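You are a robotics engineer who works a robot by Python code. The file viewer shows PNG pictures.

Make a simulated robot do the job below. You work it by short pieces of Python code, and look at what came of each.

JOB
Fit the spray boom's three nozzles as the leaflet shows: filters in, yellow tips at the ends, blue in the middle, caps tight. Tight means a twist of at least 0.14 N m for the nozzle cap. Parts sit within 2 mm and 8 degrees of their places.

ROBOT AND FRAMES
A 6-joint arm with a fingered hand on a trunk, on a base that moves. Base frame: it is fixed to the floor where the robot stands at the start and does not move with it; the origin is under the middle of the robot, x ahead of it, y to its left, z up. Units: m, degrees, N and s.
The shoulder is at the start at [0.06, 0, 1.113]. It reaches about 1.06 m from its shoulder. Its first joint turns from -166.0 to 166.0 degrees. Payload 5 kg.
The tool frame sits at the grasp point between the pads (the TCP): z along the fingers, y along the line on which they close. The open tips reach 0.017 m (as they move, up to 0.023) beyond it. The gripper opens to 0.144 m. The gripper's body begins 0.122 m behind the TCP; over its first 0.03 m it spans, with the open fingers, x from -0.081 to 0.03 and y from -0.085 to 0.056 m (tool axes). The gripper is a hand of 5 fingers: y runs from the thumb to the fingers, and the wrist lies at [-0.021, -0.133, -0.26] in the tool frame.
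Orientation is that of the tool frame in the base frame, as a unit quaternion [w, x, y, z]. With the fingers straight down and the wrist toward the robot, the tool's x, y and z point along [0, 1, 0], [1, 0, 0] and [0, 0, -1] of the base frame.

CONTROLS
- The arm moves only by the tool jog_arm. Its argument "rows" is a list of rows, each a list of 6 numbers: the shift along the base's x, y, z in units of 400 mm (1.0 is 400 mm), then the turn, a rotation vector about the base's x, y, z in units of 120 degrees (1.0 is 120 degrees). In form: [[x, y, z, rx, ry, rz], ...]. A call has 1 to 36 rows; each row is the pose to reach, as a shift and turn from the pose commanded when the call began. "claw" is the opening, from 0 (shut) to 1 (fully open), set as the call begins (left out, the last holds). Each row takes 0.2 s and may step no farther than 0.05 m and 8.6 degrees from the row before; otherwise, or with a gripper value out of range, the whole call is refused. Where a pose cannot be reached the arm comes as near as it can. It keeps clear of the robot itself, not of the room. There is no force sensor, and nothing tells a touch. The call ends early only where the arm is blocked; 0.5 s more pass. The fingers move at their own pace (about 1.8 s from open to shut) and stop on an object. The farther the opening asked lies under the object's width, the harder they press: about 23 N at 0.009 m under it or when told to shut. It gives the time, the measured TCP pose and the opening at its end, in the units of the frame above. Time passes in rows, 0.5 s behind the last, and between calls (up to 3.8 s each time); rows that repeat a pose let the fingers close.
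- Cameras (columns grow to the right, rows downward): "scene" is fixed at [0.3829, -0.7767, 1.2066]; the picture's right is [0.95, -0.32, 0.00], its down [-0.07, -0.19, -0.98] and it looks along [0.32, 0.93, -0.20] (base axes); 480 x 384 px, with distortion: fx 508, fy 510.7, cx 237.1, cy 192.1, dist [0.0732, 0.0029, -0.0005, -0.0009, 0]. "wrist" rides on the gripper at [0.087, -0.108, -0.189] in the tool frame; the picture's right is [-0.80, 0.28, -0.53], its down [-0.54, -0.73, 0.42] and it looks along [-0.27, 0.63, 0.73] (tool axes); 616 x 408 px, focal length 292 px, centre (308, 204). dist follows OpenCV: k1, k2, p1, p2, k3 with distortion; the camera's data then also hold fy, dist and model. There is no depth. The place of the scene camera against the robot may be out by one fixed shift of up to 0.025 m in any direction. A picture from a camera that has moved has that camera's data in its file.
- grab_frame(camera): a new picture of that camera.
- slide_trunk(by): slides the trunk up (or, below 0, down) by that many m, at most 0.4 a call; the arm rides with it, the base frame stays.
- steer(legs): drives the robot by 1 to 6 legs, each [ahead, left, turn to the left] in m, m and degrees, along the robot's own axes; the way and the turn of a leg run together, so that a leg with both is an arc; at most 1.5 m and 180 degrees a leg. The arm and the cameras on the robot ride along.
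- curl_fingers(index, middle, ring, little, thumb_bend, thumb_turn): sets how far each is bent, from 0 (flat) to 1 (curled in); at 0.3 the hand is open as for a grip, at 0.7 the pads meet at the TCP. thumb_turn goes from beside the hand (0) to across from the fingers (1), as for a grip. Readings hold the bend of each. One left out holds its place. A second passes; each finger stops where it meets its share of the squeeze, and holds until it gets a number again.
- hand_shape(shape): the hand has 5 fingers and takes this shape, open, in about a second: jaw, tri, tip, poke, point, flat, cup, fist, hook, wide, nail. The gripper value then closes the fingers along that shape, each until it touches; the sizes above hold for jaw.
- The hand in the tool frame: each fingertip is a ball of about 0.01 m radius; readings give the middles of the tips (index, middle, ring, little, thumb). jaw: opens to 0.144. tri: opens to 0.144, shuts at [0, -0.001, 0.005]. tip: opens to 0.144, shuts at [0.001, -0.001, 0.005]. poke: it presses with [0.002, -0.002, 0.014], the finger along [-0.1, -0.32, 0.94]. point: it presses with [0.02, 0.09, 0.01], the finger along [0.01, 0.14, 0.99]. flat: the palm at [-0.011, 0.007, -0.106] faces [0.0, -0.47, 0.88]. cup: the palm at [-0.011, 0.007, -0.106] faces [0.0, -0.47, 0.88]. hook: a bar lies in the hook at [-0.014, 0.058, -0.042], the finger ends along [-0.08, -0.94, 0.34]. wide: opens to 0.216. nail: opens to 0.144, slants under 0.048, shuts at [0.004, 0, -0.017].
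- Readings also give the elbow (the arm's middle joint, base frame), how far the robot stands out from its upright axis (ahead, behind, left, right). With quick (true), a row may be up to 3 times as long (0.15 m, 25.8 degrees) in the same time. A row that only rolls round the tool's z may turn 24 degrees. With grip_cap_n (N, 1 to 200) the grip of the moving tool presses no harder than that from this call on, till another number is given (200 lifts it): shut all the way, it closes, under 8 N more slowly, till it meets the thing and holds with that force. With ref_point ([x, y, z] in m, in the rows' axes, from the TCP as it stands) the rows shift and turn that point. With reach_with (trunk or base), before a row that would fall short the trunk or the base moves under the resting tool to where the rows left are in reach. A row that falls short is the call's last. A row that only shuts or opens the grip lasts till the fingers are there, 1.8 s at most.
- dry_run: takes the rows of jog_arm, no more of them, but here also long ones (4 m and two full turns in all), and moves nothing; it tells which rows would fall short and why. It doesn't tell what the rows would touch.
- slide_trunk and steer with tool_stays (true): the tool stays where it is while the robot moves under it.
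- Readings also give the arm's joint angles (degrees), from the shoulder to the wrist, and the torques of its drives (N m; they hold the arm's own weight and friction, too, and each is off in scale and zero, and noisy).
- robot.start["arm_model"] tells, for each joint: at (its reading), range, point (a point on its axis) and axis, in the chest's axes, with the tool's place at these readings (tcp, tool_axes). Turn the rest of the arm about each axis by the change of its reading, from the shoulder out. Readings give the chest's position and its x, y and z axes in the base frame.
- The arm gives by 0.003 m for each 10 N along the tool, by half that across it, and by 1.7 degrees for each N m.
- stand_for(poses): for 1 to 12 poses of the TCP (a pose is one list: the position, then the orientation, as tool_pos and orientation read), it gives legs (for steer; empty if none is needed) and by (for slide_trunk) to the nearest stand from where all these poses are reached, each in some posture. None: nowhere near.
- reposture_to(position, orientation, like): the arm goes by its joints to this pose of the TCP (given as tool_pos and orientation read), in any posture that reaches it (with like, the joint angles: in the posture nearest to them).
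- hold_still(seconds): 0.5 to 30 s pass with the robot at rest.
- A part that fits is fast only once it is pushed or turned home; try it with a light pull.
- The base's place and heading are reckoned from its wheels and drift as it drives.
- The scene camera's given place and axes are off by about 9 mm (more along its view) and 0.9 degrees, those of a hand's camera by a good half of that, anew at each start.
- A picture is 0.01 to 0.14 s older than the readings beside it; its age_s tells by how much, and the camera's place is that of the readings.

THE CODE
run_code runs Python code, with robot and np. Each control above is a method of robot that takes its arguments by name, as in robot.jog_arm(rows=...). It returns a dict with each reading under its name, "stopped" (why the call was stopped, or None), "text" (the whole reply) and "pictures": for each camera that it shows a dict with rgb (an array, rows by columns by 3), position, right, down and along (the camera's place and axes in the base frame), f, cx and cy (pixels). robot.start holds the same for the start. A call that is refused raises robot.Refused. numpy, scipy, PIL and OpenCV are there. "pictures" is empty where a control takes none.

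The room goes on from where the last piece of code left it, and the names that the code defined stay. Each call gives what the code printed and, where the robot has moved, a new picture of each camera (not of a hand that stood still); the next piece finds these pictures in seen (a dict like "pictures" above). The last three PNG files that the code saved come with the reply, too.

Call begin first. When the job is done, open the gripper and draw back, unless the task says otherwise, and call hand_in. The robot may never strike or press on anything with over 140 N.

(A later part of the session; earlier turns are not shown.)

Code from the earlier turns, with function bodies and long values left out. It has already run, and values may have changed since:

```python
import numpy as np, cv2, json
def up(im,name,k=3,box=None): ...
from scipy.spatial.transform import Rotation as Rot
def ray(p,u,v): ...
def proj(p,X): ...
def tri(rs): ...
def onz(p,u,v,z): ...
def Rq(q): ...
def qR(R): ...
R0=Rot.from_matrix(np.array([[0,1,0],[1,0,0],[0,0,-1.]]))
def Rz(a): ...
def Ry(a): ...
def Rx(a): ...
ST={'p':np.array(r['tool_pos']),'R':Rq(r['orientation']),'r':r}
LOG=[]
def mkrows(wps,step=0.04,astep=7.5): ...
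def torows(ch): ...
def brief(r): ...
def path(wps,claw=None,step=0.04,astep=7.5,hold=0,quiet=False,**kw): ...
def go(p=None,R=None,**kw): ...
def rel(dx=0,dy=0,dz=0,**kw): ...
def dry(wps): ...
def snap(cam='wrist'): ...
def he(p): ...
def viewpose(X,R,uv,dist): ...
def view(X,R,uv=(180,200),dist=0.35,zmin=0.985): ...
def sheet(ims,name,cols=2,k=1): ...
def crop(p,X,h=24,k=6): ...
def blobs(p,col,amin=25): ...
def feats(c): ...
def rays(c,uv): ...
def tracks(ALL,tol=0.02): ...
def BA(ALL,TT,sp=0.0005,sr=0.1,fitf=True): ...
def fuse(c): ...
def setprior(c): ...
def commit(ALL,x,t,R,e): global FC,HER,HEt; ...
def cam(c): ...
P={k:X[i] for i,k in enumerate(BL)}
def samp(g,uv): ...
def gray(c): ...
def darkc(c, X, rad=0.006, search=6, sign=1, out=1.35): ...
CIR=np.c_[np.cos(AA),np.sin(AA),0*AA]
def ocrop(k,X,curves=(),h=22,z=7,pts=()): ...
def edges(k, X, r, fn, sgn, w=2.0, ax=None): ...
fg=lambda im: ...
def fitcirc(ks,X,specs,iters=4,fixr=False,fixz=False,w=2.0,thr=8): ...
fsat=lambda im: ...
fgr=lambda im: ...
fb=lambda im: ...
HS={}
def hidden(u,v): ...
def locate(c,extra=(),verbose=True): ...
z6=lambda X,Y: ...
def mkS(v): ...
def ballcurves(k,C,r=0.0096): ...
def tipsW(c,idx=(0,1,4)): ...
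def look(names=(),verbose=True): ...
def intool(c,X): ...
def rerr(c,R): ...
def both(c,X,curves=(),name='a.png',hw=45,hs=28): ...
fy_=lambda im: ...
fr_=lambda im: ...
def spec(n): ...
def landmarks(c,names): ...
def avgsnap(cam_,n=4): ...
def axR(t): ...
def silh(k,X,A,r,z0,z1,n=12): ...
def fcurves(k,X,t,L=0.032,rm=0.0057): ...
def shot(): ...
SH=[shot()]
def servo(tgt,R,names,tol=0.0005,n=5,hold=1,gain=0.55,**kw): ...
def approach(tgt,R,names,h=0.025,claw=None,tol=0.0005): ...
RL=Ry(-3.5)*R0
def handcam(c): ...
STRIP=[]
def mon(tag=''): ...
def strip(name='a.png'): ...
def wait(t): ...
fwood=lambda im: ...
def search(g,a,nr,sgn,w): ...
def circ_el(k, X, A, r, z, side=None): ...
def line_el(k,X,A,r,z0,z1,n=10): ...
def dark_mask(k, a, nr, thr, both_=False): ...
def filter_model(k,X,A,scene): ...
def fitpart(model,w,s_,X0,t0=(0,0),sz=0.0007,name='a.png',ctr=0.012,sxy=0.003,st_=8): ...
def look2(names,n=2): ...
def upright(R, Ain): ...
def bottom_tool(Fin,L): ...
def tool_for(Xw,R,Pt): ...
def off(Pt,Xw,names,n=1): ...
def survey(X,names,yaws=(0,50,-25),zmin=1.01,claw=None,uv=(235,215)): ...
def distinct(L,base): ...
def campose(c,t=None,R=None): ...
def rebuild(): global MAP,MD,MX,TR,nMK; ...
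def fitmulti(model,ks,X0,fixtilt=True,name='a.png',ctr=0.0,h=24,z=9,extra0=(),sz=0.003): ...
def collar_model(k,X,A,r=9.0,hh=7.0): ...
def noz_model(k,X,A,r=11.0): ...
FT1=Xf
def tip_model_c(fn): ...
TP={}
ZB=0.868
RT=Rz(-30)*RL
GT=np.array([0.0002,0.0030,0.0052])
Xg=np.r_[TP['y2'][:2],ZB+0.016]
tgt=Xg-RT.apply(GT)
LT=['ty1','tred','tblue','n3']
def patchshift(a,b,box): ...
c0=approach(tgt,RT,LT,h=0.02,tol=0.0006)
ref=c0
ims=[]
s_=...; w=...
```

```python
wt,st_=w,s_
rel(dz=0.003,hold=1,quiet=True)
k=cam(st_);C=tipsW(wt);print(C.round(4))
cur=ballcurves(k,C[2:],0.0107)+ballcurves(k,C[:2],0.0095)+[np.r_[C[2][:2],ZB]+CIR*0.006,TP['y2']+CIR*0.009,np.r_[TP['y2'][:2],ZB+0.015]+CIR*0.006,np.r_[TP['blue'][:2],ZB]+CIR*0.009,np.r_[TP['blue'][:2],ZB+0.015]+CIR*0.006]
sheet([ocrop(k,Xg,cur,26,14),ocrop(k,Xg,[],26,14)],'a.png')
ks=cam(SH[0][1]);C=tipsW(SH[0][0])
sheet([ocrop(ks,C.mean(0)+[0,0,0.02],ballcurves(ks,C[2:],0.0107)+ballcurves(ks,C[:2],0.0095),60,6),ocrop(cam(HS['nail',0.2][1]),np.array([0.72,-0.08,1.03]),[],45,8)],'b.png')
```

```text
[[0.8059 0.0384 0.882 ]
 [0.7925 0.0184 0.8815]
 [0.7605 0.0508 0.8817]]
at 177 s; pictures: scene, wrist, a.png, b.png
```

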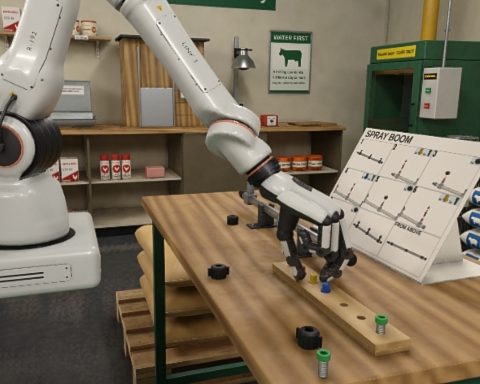

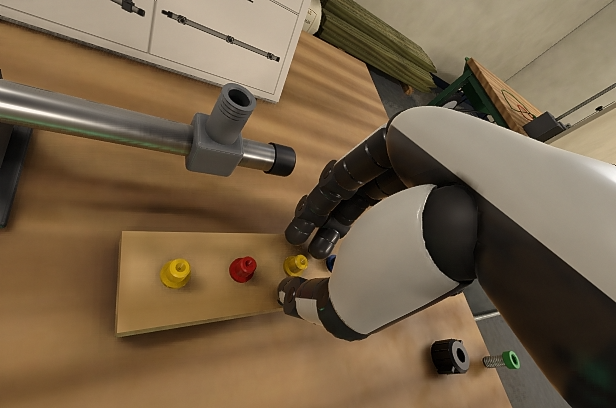

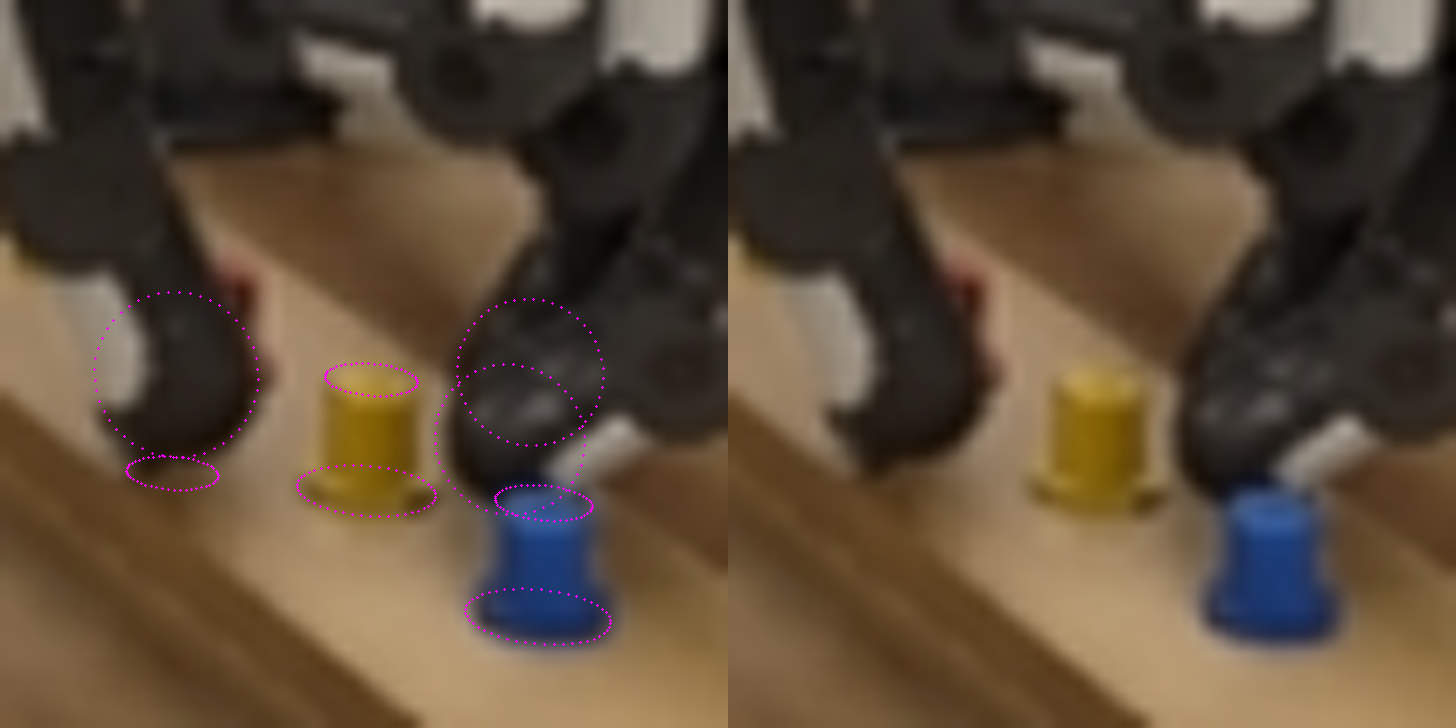

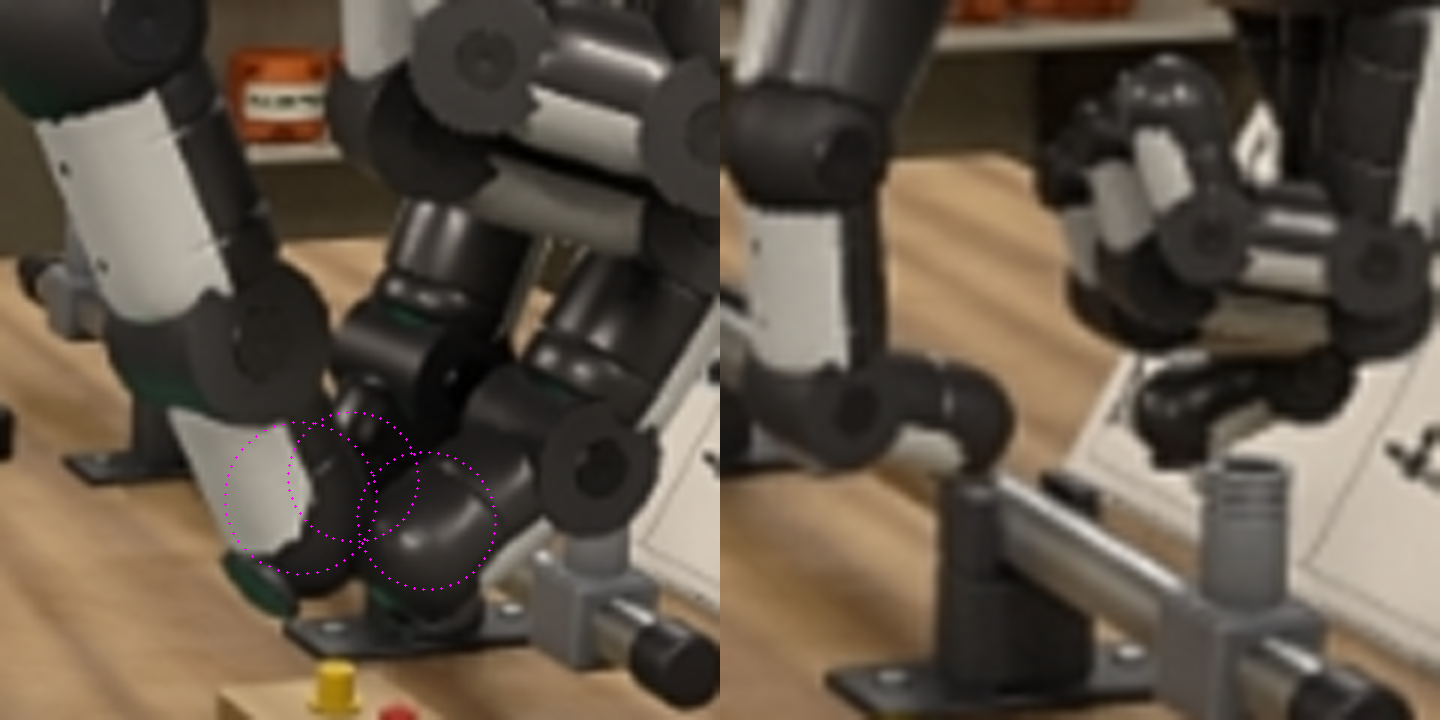

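```python
RT=Rz(-30)*R0
GT=np.array([0.0002,0.0035,0.004])
tgt=np.r_[TP['y2'][:2],0.8826]-RT.apply(GT)
go(tgt+[0,0,0.006],RT,hold=1,quiet=True)
go(claw=0.09,hold=1)
c0=servo(tgt+[0,0,0.0025],RT,LT,tol=0.0005)
rel(dz=-0.002,hold=1,quiet=True)
c0=look(LT);print('err',((c0['fp']-tgt)*1000).round(1))
def mon(tag='',col='y',ctr=(298,262),dz=0.008):
    w=snap();s_=snap('scene');r=ST['r'];setprior(w)
    hsv=cv2.cvtColor(w['rgb'][235:285,275:330],cv2.COLOR_RGB2HSV).astype(int);H,S,Vv=hsv[...,0],hsv[...,1],hsv[...,2]
    m={'g':(H>50)&(H<80)&(S>100)&(Vv>40),'y':(H>=20)&(H<=32)&(S>170)&(Vv>60),'b':(H>=100)&(H<=122)&(S>110)&(Vv>30)}[col];yy,xx=np.nonzero(m)
    print(tag,'t',r['clock'],'w',r['grip_width'],np.round(np.array(r['fingertips'])[[0,1,4]]*1000,1).tolist(),'blob',(xx.mean()+275).round(2),(yy.mean()+235).round(2),m.sum())
    STRIP.append((crop(w,ctr,22,6),crop(cam(s_),w['cp']-[0,0,dz],16,8)));return w
mon('open')
go(claw=0.0,grip_cap_n=1.5,hold=3,quiet=True);mon('closed')
rel(dz=-0.0012,hold=1,quiet=True);mon('down');c1=look(LT);print('err',((c1['fp']-tgt)*1000).round(1))
rel(dz=0.004,step=0.002,hold=1,quiet=True);mon('lift');c2=look(LT);print('err',((c2['fp']-tgt)*1000).round(1))
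wait(4);mon('wait');wait(6);mon('wait')
strip()
```

```text
t 178.7 pos [0.781, 0.0401, 0.8895] err mm [ 1.1 -0.6 -3.1] rot err [-1.08 -2.48  0.  ] w 0.0128 stop None
  err [ 0.8 -0.8 -0.6] [-1.18 -2.4  -0.05]
  err [-0.5 -0.6 -0.9] [-0.55 -0.8   0.01]
  err [-1.   0.8 -0. ] [-0.42 -0.14 -0.02]
  err [-0.4 -0.4  0.5] [-0.43 -0.11 -0.01]
locate n 88 corr [-0.28 -0.61 -1.03 -0.   -0.07 -0.07] sd [0.13 0.08 0.16] med 0.34 true-cmd mm [-0.1 -0.8 -4.4]
err [ 0.2 -0.4  0.4]
open t 182.2 w 0.0127 [[12.2, 16.8, 5.9], [-11.8, 15.2, 5.9], [0.2, -17.4, 3.9]] blob 296.71 260.74 264
closed t 183.5 w 0.0015 [[12.3, 10.6, 6.5], [-12.3, 13.0, 6.7], [-1.1, -14.2, 4.9]] blob 296.85 259.67 94
down t 184.0 w 0.0015 [[12.3, 10.6, 6.5], [-12.3, 13.0, 6.7], [-1.1, -14.2, 4.9]] blob 300.46 258.01 76
locate n 75 corr [-0.37  0.22 -0.46 -0.03 -0.03  0.01] sd [0.12 0.08 0.16] med 0.38 true-cmd mm [-0.4 -0.8 -3.7]
err [-0.1 -0.5 -0. ]
lift t 184.7 w 0.0015 [[12.3, 10.6, 6.5], [-12.3, 13.0, 6.7], [-1.1, -14.2, 4.9]] blob 298.64 259.07 73
locate n 96 corr [-0.39  0.02 -0.65 -0.04 -0.03  0.01] sd [0.13 0.08 0.16] med 0.35 true-cmd mm [-0.6 -0.8 -4.6]
err [-0.3 -0.5  3.1]
wait t 188.7 w 0.0015 [[12.3, 10.6, 6.5], [-12.3, 13.0, 6.7], [-1.1, -14.2, 4.9]] blob 298.71 258.78 72
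wait t 194.7 w 0.0015 [[12.3, 10.6, 6.5], [-12.3, 13.0, 6.7], [-1.1, -14.2, 4.9]] blob 298.16 259.09 77
at 195 s; pictures: scene, wrist, a.png
```

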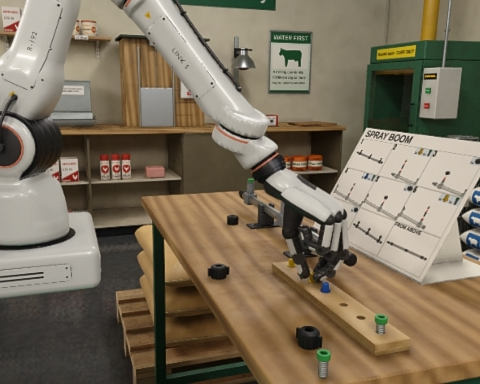

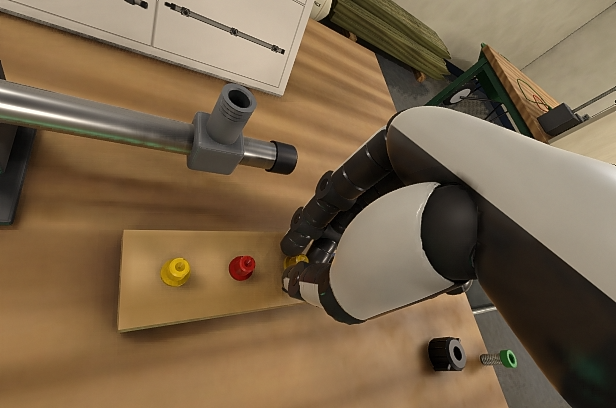

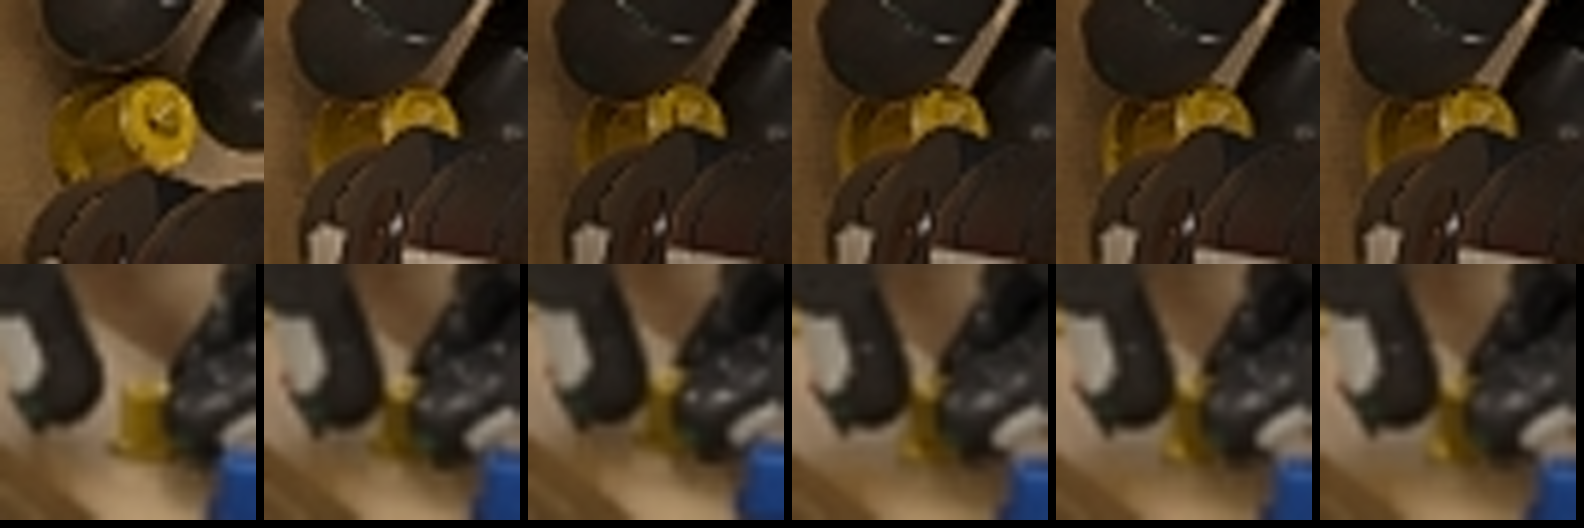

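```python
print(ST['r']['text'])
def sync(c):
    ST['p']=c['fp'].copy();ST['R']=c['fR']
sync(c2)
r=rel(dz=0.006,step=0.002,hold=1);mon('l9')
r=rel(dz=0.012,step=0.004,hold=1);mon('l21');print(r['joint angles'])
w=look2(LT);s_=avgsnap('scene')
Tt=intool(c1,TP['y2']);print(Tt)
Xw=w['fp']+w['fR'].apply(Tt)
def tcurves(X,A=Rot.identity()): return [X+A.apply(CIR*0.009),X+A.apply(CIR*0.006+[0,0,0.015]),X+A.apply(CIR*0.004-[0,0,0.004])]
sheet([ocrop(k,Xw+[0,0,.005],cu,20,16) for k in (cam(w),cam(s_)) for cu in (tcurves(Xw),[])],'a.png',2);STRIP.clear()
```

```text
clock: 194.7
tool_pos: [0.7803, 0.0398, 0.8889]
orientation: [0.003, 0.866, 0.5, -0.001]
grip_width: 0.0015
shape: tri
bend: [0.69, 0.69, 0.96, 0.98, 0.69, 1.0]
fingertips: [[0.0123, 0.0106, 0.0065], [-0.0123, 0.013, 0.0067], [-0.0346, -0.01, -0.0817], [-0.0516, -0.0118, -0.0911], [-0.0011, -0.0142, 0.0049]]
joint angles: [24.3, 13.4, 0.0, 128.4, -75.6, 4.7, 77.9]
joint torques: [-0.45, -21.35, 0.82, -9.79, -0.09, -0.42, 0.11]
elbow: [0.3932, 0.2048, 1.4463]
trunk travel left (down, up): [-0.522, 0.068]
robot x, y, heading: [0.226, 0.2505, 0.4]
stands out: [0.616, 0.319, 0.319, 0.319]
chest position: [0.2222, 0.2535, 1.1135]
chest axes: [[1.0, 0.0078, -0.0008], [-0.0078, 1.0, 0.0002], [0.0008, -0.0002, 1.0]]
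t 195.6 pos [0.7789, 0.04, 0.8955] err mm [-0.7 -0.2 -0.2] rot err [ 0.09  0.19 -0.01] w 0.0015 stop None
l9 t 195.6 w 0.0015 [[12.3, 10.6, 6.5], [-12.0, 10.8, 5.8], [-1.1, -14.2, 4.9]] blob 298.08 259.14 74
t 196.5 pos [0.778, 0.0421, 0.9065] err mm [-1.6  1.9 -1.2] rot err [ 0.09  0.19 -0.01] w 0.0015 stop None
l21 t 196.5 w 0.0015 [[12.3, 10.6, 6.5], [-12.0, 10.8, 5.8], [-1.1, -14.2, 4.9]] blob 296.05 260.09 96
[24.3, 11.0, 0.0, 128.1, -47.8, 6.3, 49.3]
locate n 115 corr [ 0.71 -0.43  0.31 -0.05 -0.04  0.02] sd [0.14 0.07 0.16] med 0.25 true-cmd mm [-0.4  0.8 -0.1]
[0.00079251 0.00328595 0.01885098]
at 197 s; pictures: scene, wrist, a.png
```

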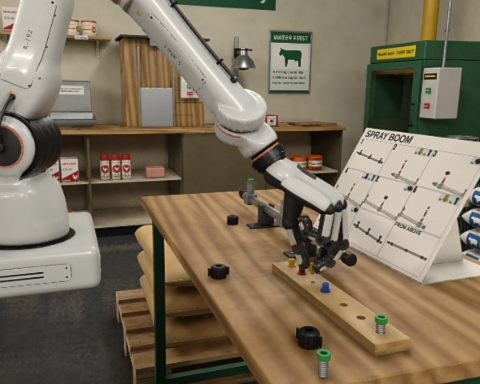

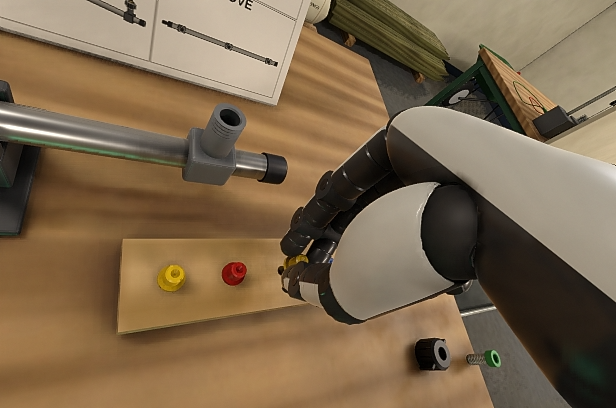

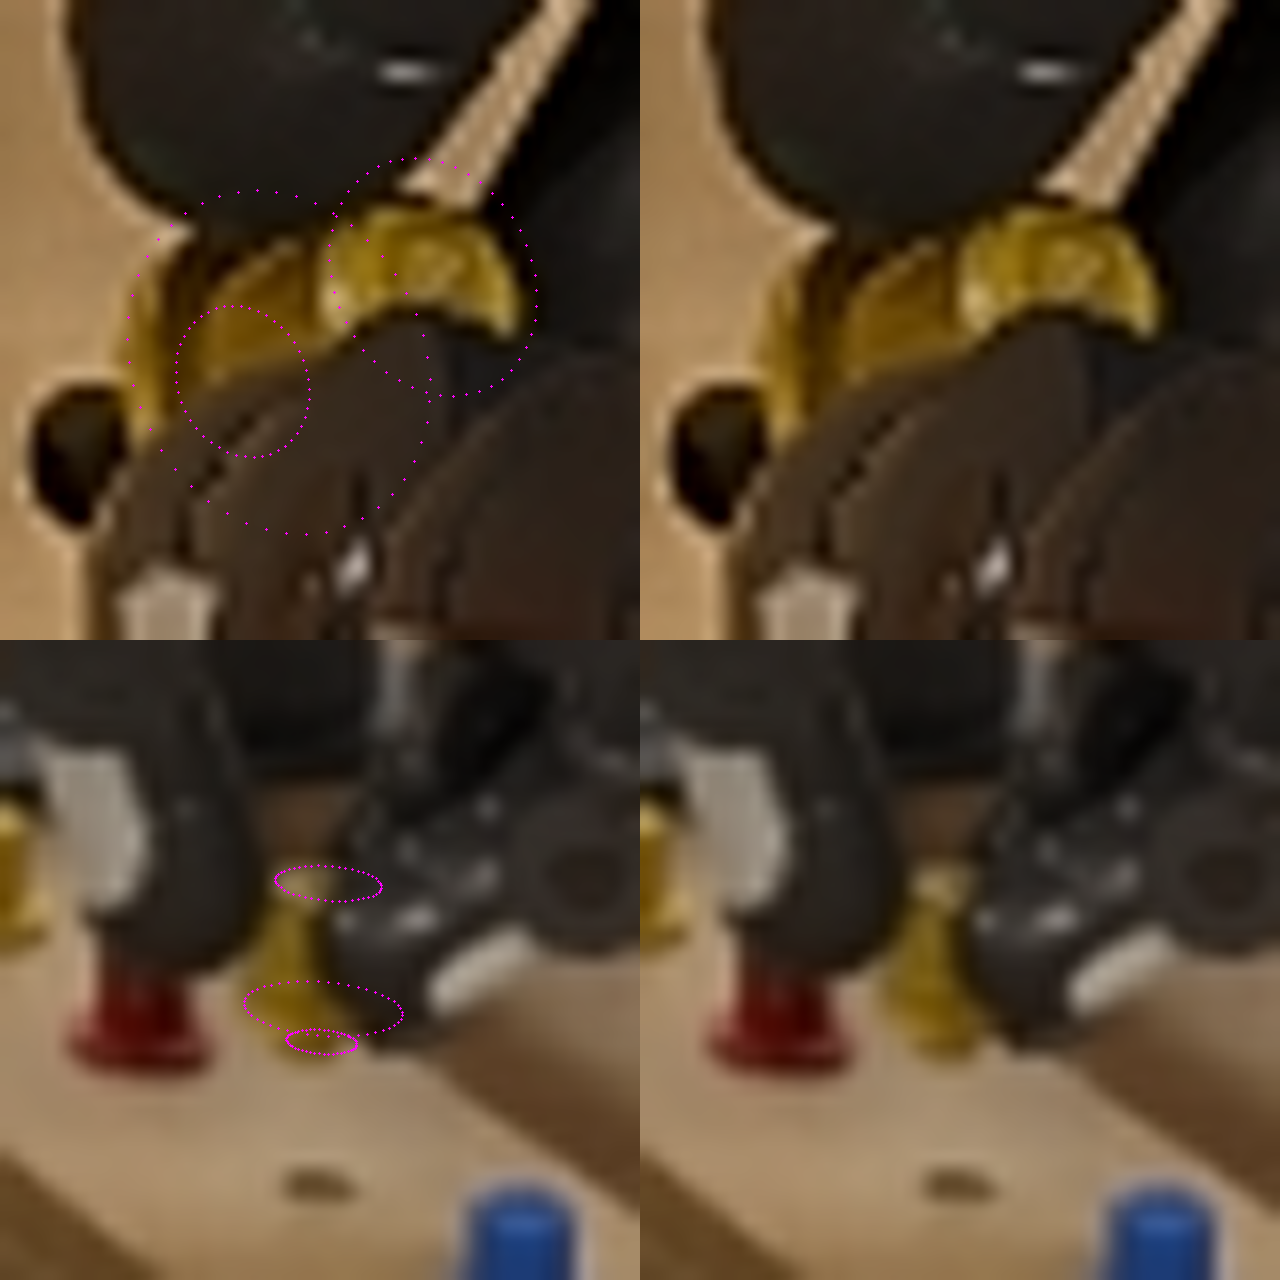

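```python
ws=[c for c in LOG if c['cam']=='wrist' and c['id']>=c0['id']]
print([ (c['id']) for c in ws])
sel=[ws[0],ws[2],ws[4],ws[6],ws[8],ws[9],ws[10],ws[-1]]
hk=handcam(w);At=RT.inv()
ims=[]
for c in sel:
    hk=handcam(c);ims.append(ocrop(hk,(298,262),tcurves(Tt,At)[:2],18,11))
sheet(ims,'a.png',4)
```

```text
[176, 177, 179, 181, 183, 184, 186, 187, 189, 191, 193, 195, 196]
at 197 s; pictures: a.png
```

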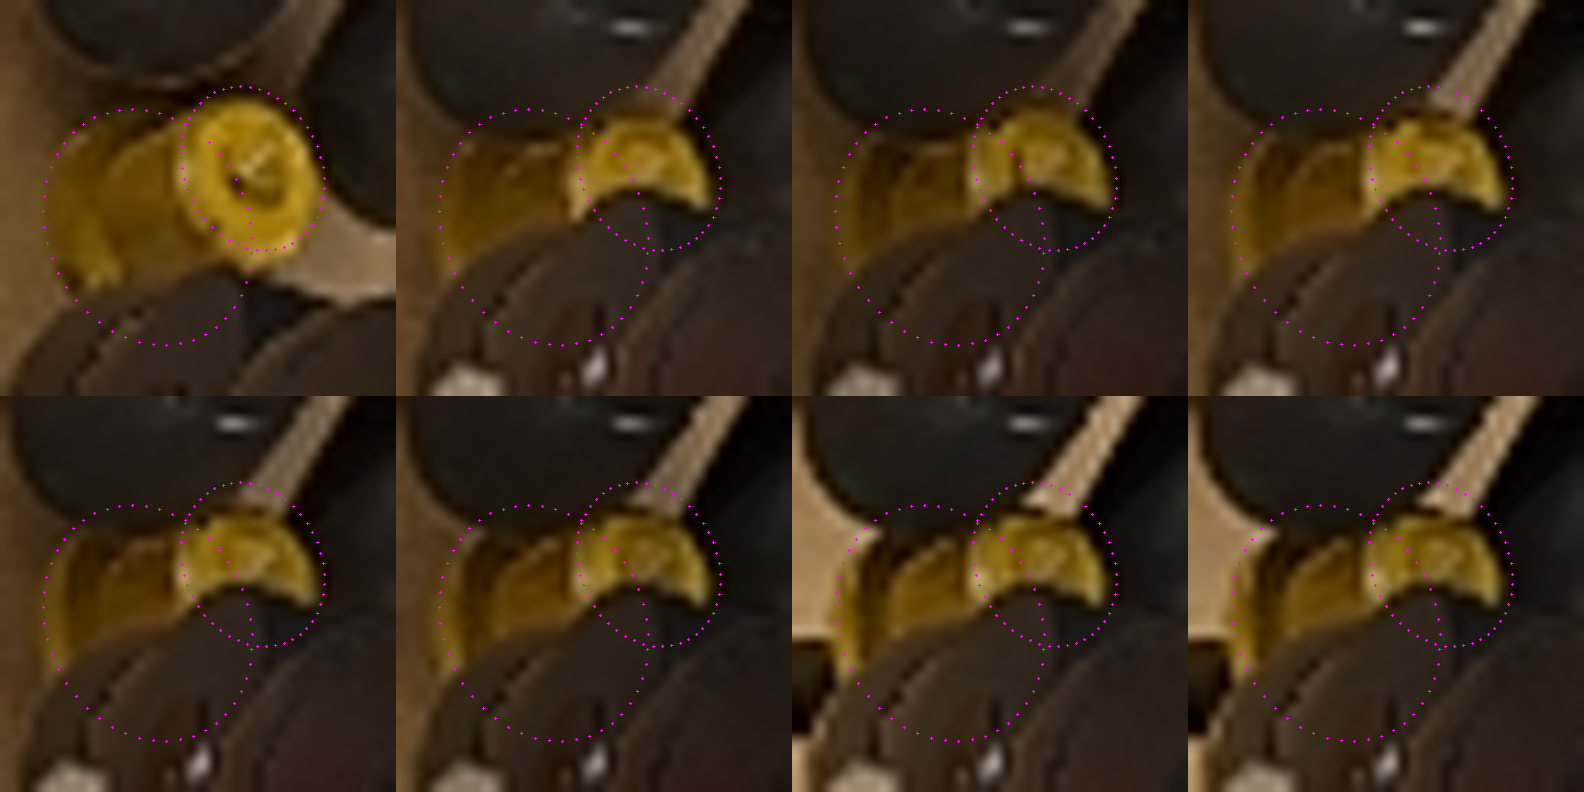

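```python
r=go([0.775,0.04,0.985],step=0.008);print(r['joint angles']);mon('up')
r=go([0.76,0.02,0.985],R0,step=0.008,astep=3);print(r['joint angles']);mon('yaw0')
r=go([0.735,-0.03,0.92],R0,step=0.01,hold=1);print(r['joint angles']);mon('low')
wa=look2(['ty1','tred','tblue','n3','f3t']);sa=avgsnap('scene',5)
r=go([0.735,-0.03,0.92],Rz(55)*R0,astep=3,hold=1);print(r['joint angles']);mon('yaw55')
wb=look2(['ty1','tred','tblue','n3','f3t']);sb=avgsnap('scene',5)
T1=Tt+[0.0003,-0.0013,0];ims=[]
for w,s_ in ((wa,sa),(wb,sb)):
    Xw=w['fp']+w['fR'].apply(T1)
    ims+=[ocrop(k,Xw+[0,0,.005],cu,h,int(400/h/2)) for k,h in ((cam(w),18),(cam(s_),14)) for cu in (tcurves(Xw),[])]
sheet(ims,'a.png',4);strip('b.png')
```

```text
t 199.0 pos [0.7751, 0.0408, 0.984] err mm [ 0.1  0.8 -1. ] rot err [ 0.09  0.19 -0.01] w 0.0015 stop None
[24.4, 2.3, 0.0, 125.5, -18.9, 18.1, 13.9]
up t 199.0 w 0.0015 [[12.3, 10.6, 6.5], [-12.0, 10.8, 5.8], [-1.1, -14.2, 4.9]] blob 294.55 260.4 108
t 201.3 pos [0.76, 0.0206, 0.9855] err mm [0.  0.6 0.5] rot err [ 0.24 -0.08 -0.  ] w 0.0015 stop None
[37.1, 6.1, 0.0, 120.7, 37.1, 35.2, -81.6]
yaw0 t 201.3 w 0.0015 [[12.3, 10.6, 6.5], [-12.0, 10.8, 5.8], [-1.1, -14.2, 4.9]] blob 297.95 259.27 56
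t 203.7 pos [0.7332, -0.0301, 0.9187] err mm [-1.8 -0.1 -1.3] rot err [0.08 0.08 0.  ] w 0.0015 stop None
[44.2, 14.4, 0.0, 121.1, 50.2, 33.7, -101.2]
low t 203.7 w 0.0015 [[12.3, 10.6, 6.5], [-12.0, 10.8, 5.8], [-1.1, -14.2, 4.9]] blob 299.48 258.96 48
locate n 330 corr [ 0.22 -0.08  0.5  -0.03  0.08  0.  ] sd [0.13 0.06 0.13] med 0.23 true-cmd mm [-0.3 -0.  -0.2]
t 207.8 pos [0.7334, -0.0302, 0.9185] err mm [-1.6 -0.2 -1.5] rot err [ 0.07  0.22 -0.28] w 0.0015 stop None
[46.2, 30.5, 0.0, 96.7, 17.5, 78.8, -143.6]
yaw55 t 207.8 w 0.0015 [[12.3, 10.6, 6.5], [-12.0, 10.8, 5.8], [-1.1, -14.2, 4.9]] blob 299.35 258.9 63
locate n 155 corr [ 1.13 -0.16  0.32 -0.06 -0.03  0.01] sd [0.2  0.19 0.26] med 0.16 true-cmd mm [ 0.2 -0.5 -0.6]
at 208 s; pictures: scene, wrist, a.png, b.png
```

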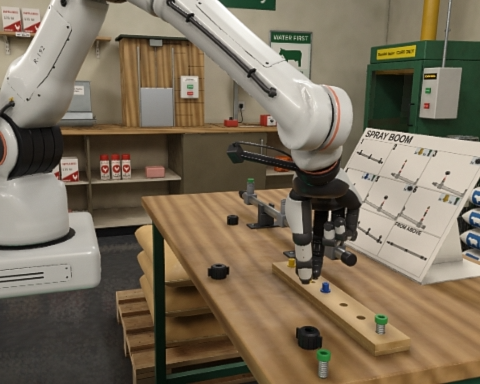

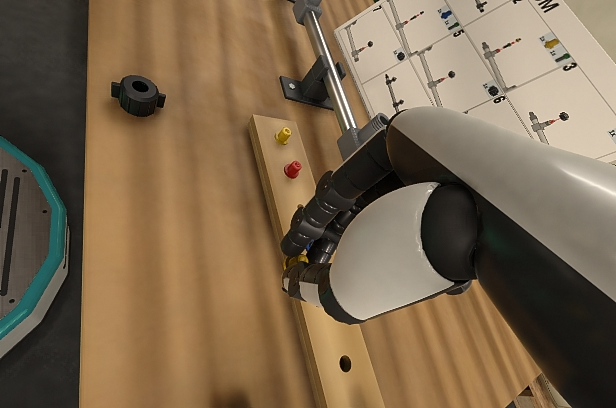

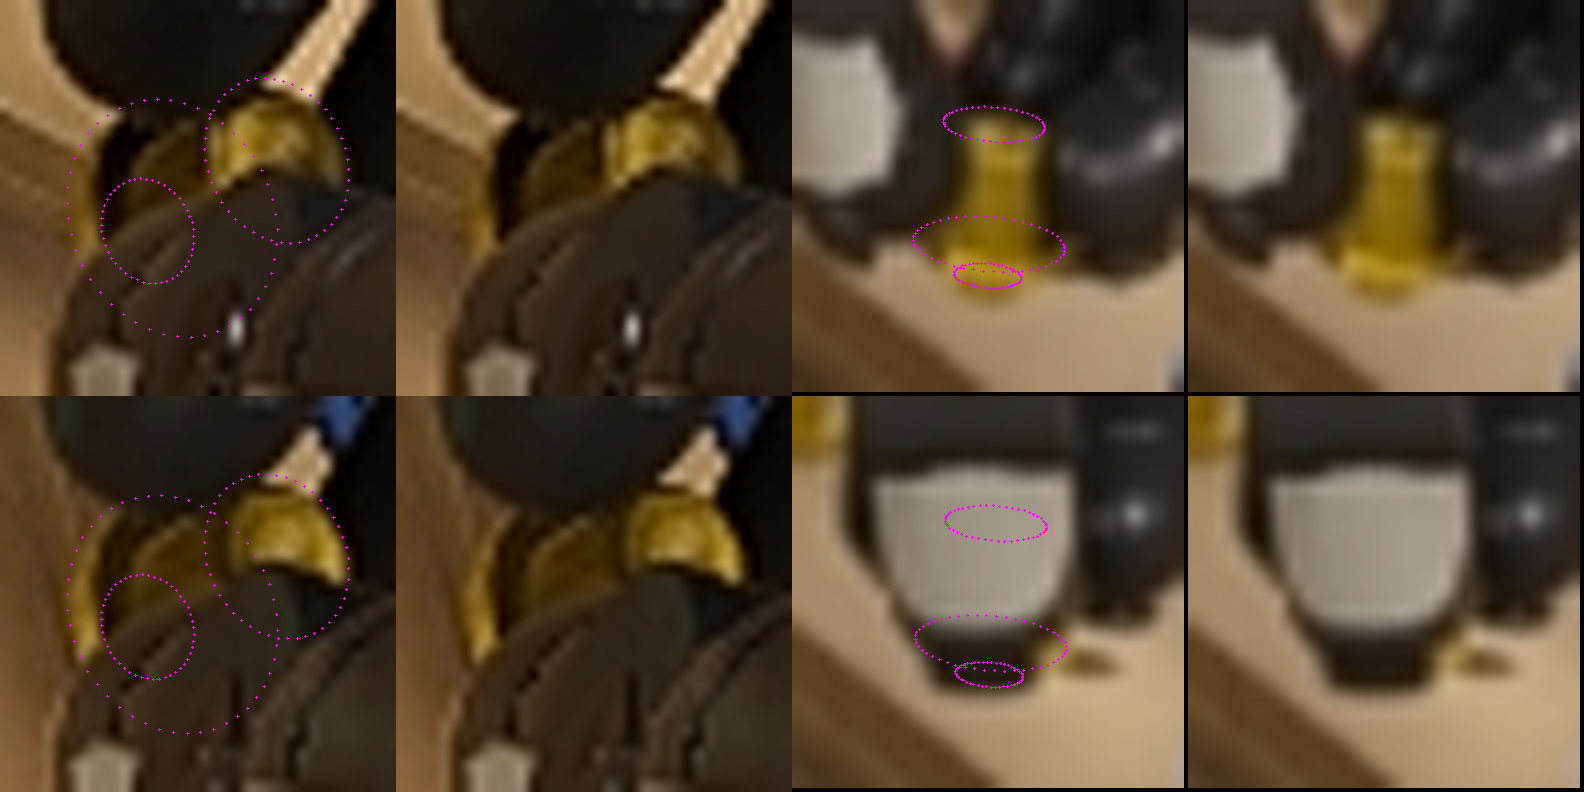

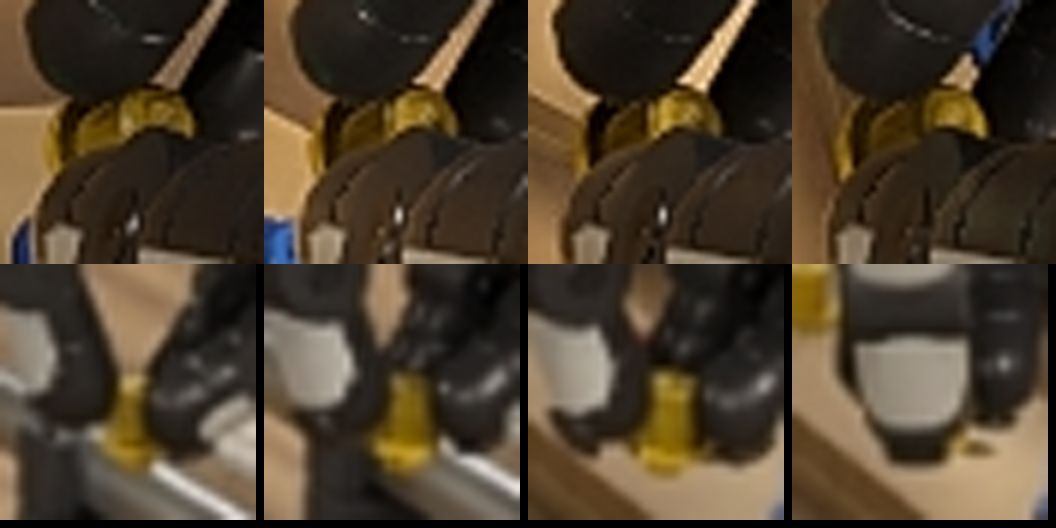

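```python
T1=np.array([0.0005,0.0017,0.0189])
path([([0.745,-0.02,1.0],R0)],step=0.012,astep=4,quiet=True);mon('up')
r=path([([0.80,0.3,1.0],R0)],step=0.02);mon('mid')
r=path([([0.83,0.6,1.0],R0)],step=0.02);mon('there')
P['fn1']=np.r_[FT1[:2],FT1[2]-0.0006]
tg=tool_for(FT1+[0,0,0.018],R0,T1)
go(tg,R0,step=0.01,hold=1)
w=look2(['n2','capC']);print('flange-filter',((w['fp']+w['fR'].apply(T1)-FT1)*1000).round(1),rerr(w,R0).round(2))
Xw=w['fp']+w['fR'].apply(T1)
both(w,FT1+[0,0,0.008],[FT1+CIR*0.009,FT1+CIR*0.0047,FT1+CIR*0.009-[0,0,0.0075]]+tcurves(Xw)[:2],hw=29,hs=16);strip('b.png')
```

```text
up t 211.1 w 0.0015 [[12.3, 10.6, 6.5], [-12.0, 10.8, 5.8], [-1.1, -14.2, 4.9]] blob 296.89 259.75 56
t 215.5 pos [0.8004, 0.3015, 1.0002] err mm [0.4 1.5 0.2] rot err [0.57 0.24 0.16] w 0.0015 stop None
mid t 215.5 w 0.0015 [[12.3, 10.6, 6.5], [-12.0, 10.8, 5.8], [-1.1, -14.2, 4.9]] blob 295.11 259.91 98
t 219.3 pos [0.8301, 0.6013, 0.9993] err mm [ 0.1  1.3 -0.7] rot err [0.49 0.32 0.16] w 0.0015 stop None
there t 219.3 w 0.0015 [[12.3, 10.6, 6.5], [-12.0, 10.8, 5.8], [-1.1, -14.2, 4.9]] blob 296.52 259.63 71
t 220.5 pos [0.8583, 0.6108, 0.9931] err mm [-0.6  0.8 -1.3] rot err [0.49 0.32 0.16] w 0.0015 stop None
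locate n 573 corr [ 0.36  0.54  0.45 -0.09  0.03 -0.02] sd [0.06 0.06 0.11] med 0.28 true-cmd mm [ 0.2  1.3 -0.4]
flange-filter [ 0.1  1.4 17.6] [0.39 0.36 0.08]
at 221 s; pictures: scene, wrist, a.png, b.png
```

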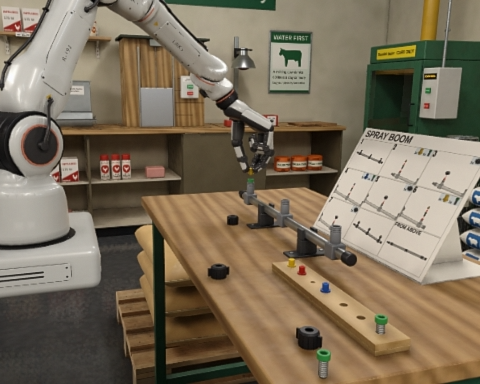

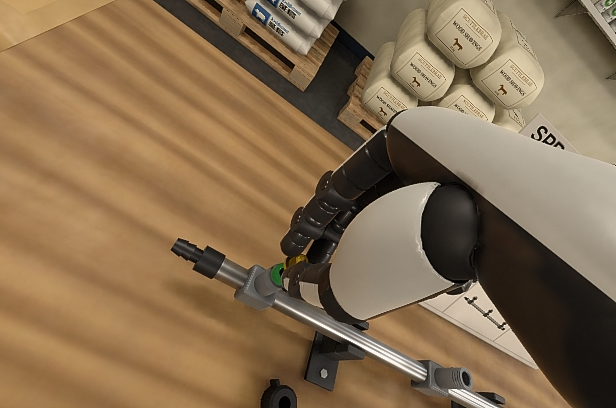

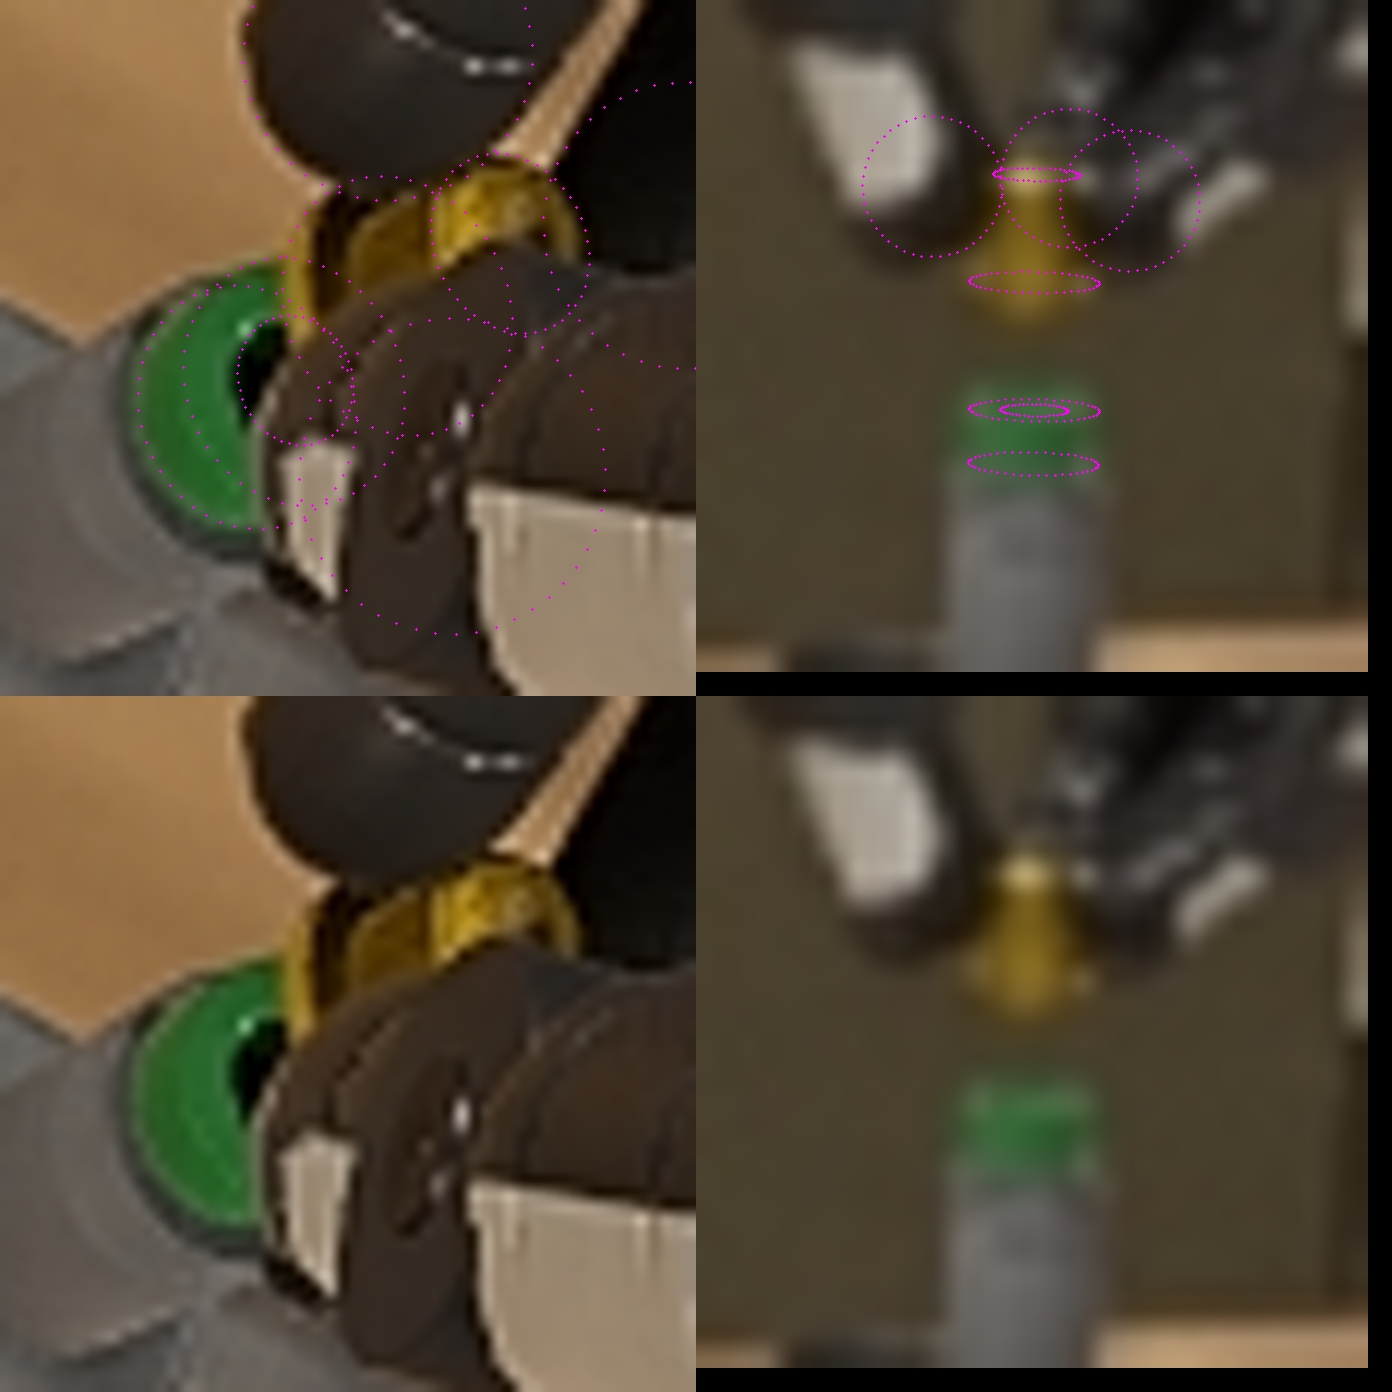

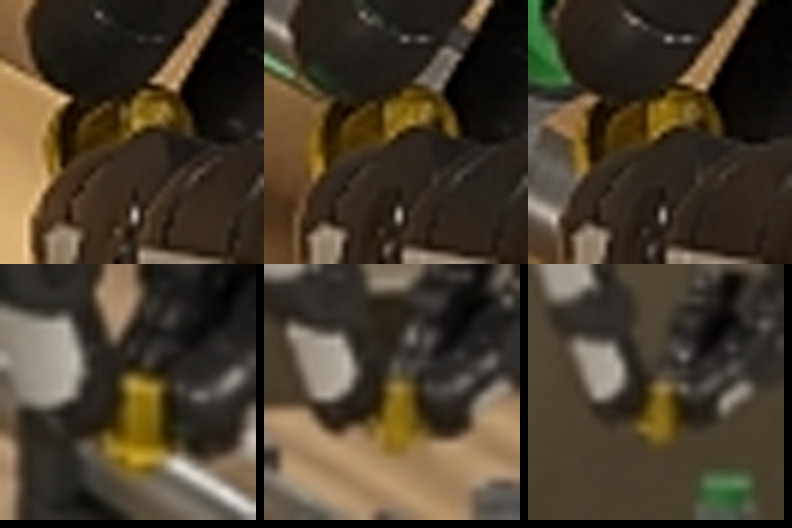

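```python
T1=np.array([0.0008,0.0016,0.0189])
def align(Pt,Xw,h,names,tol=0.0004,n=6,R=None):
    # bring a point of the held part to h over Xw; small steps at reduced gain because the joints stick
    for i in range(n+1):
        w=look(names,False);d=w['fp']+w['fR'].apply(Pt)-Xw-[0,0,h];print('  off',(d*1000).round(1))
        if i==n or (np.abs(d[:2]).max()<tol and abs(d[2])<0.001): return w,d
        g=np.where(np.abs(d)>0.002,0.9,0.6)
        if abs(d[2])<0.001:g[2]=0.3
        go(ST['p']-d*g,step=0.004,hold=1,quiet=True)
go(R=Rot.from_rotvec(-np.radians(rerr(w,R0)))*ST['R'],quiet=True)
w,d=align(T1,FT1,0.0085,['n2','capC'])
Xw=w['fp']+w['fR'].apply(T1)
both(w,FT1+[0,0,0.005],[FT1+CIR*0.009,FT1+CIR*0.009-[0,0,0.0075]]+tcurves(Xw)[:2],hw=29,hs=16)
```

```text
off [-0.   1.   9.7]
  off [ 0.7 -0.   0.6]
  off [-0.1 -0.2  0.2]
at 223 s; pictures: scene, wrist, a.png
```

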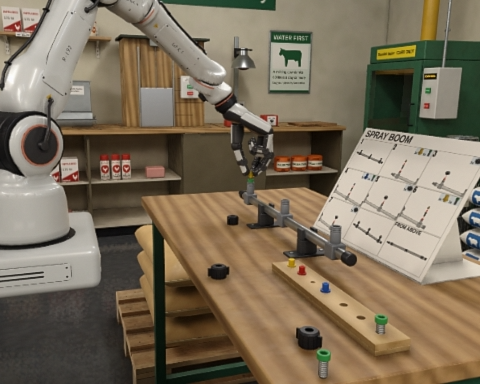

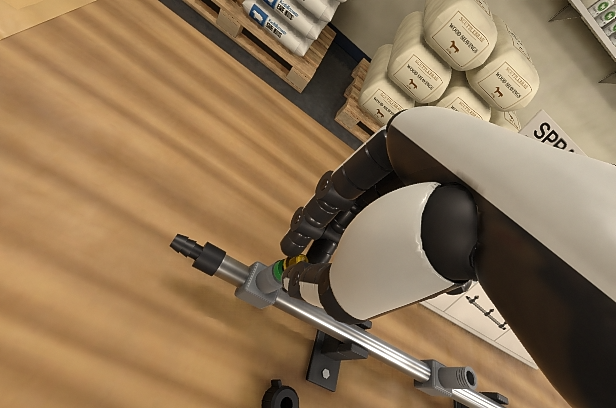

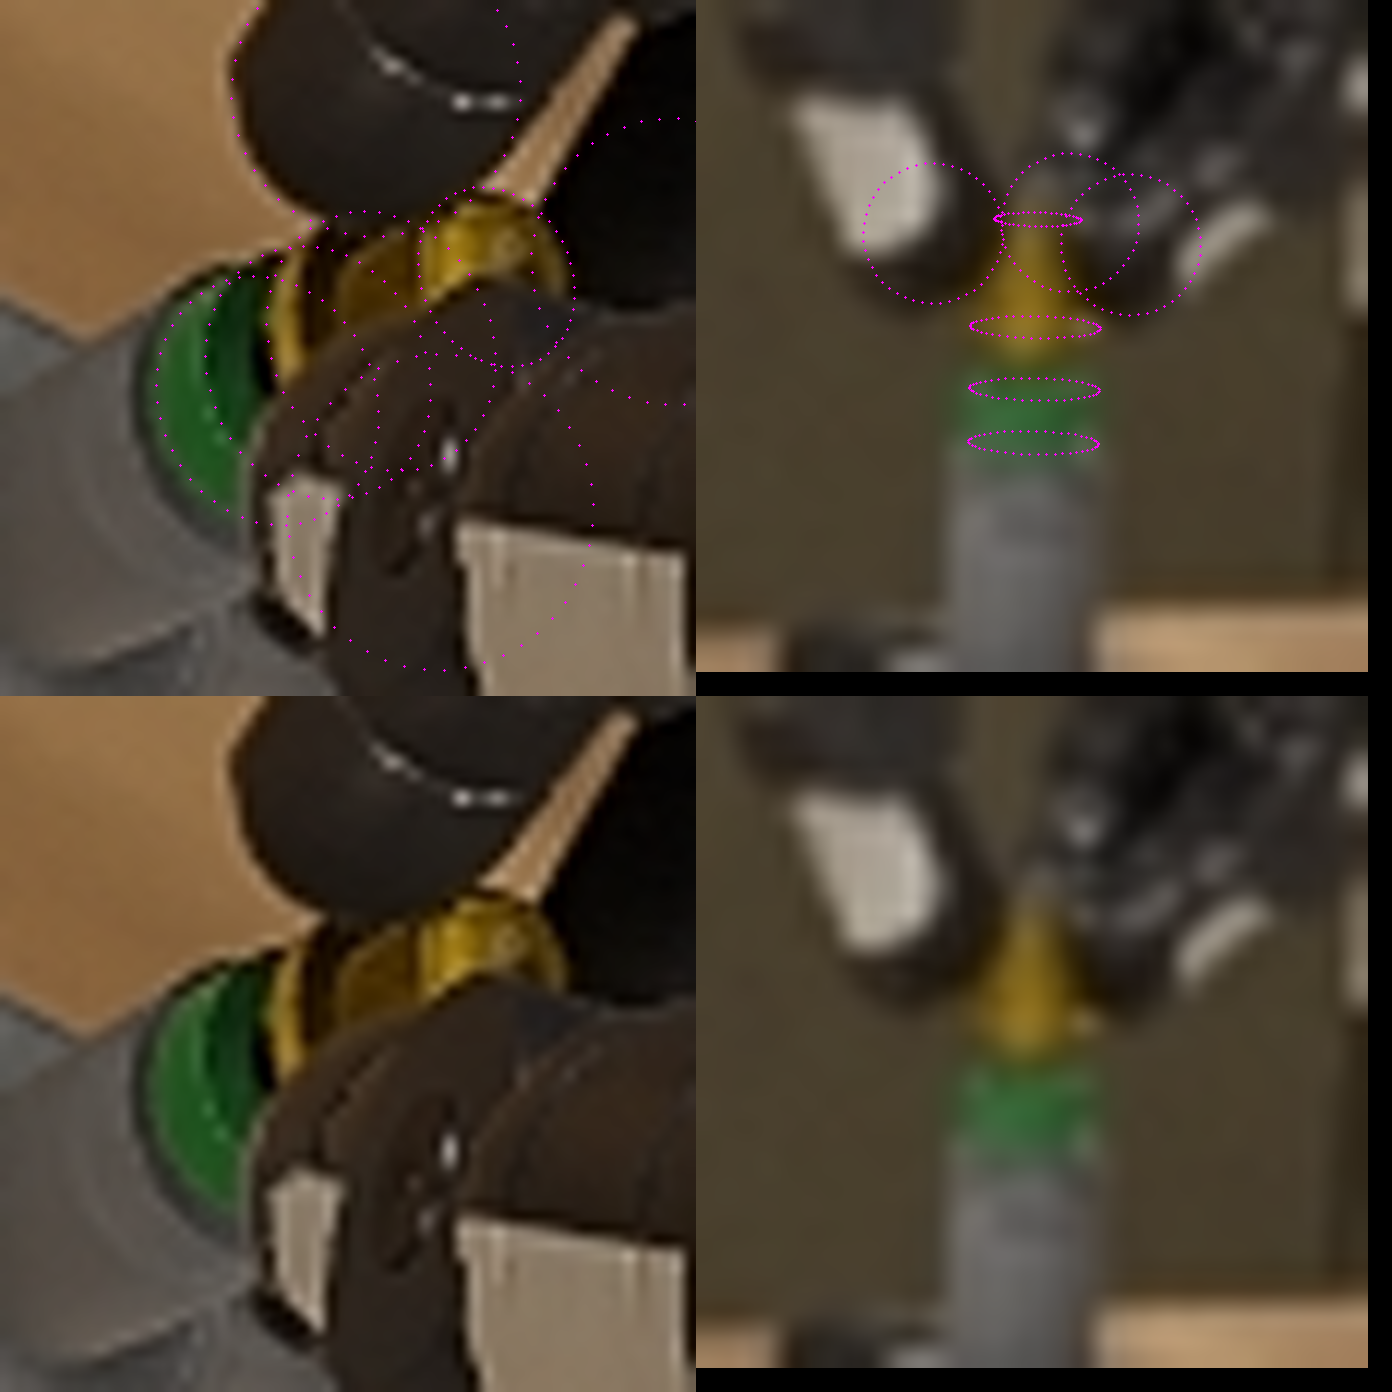

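```python
mon('start')
for i in range(4):
    go(ST['p']-[d[0]*0.5,d[1]*0.5,0.002],hold=0,quiet=True)
    w,d=off(T1,FT1,['n2','capC']);mon(str(i))
strip()
```

```text
start t 223.3 w 0.0015 [[12.3, 10.6, 6.5], [-12.0, 10.8, 5.8], [-1.1, -14.2, 4.9]] blob 296.86 259.51 72
  off [-0.3 -0.2  6.8]
0 t 223.9 w 0.0015 [[12.3, 10.6, 6.5], [-12.0, 10.8, 5.8], [-1.1, -14.2, 4.9]] blob 295.47 259.79 78
  off [-0.6  0.4  4.5]
1 t 224.5 w 0.0015 [[12.3, 10.6, 6.5], [-12.0, 10.8, 5.8], [-1.1, -14.2, 4.9]] blob 295.39 259.66 74
  off [ 0.3 -0.2  2.7]
2 t 225.1 w 0.0015 [[12.3, 10.6, 6.5], [-12.0, 10.8, 5.8], [-1.1, -14.2, 4.9]] blob 295.49 259.82 78
  off [-0.   0.2  0.7]
3 t 225.6 w 0.0015 [[12.3, 10.6, 6.5], [-12.0, 10.8, 5.8], [-1.1, -14.2, 4.9]] blob 295.73 259.77 75
at 226 s; pictures: scene, wrist, a.png
```

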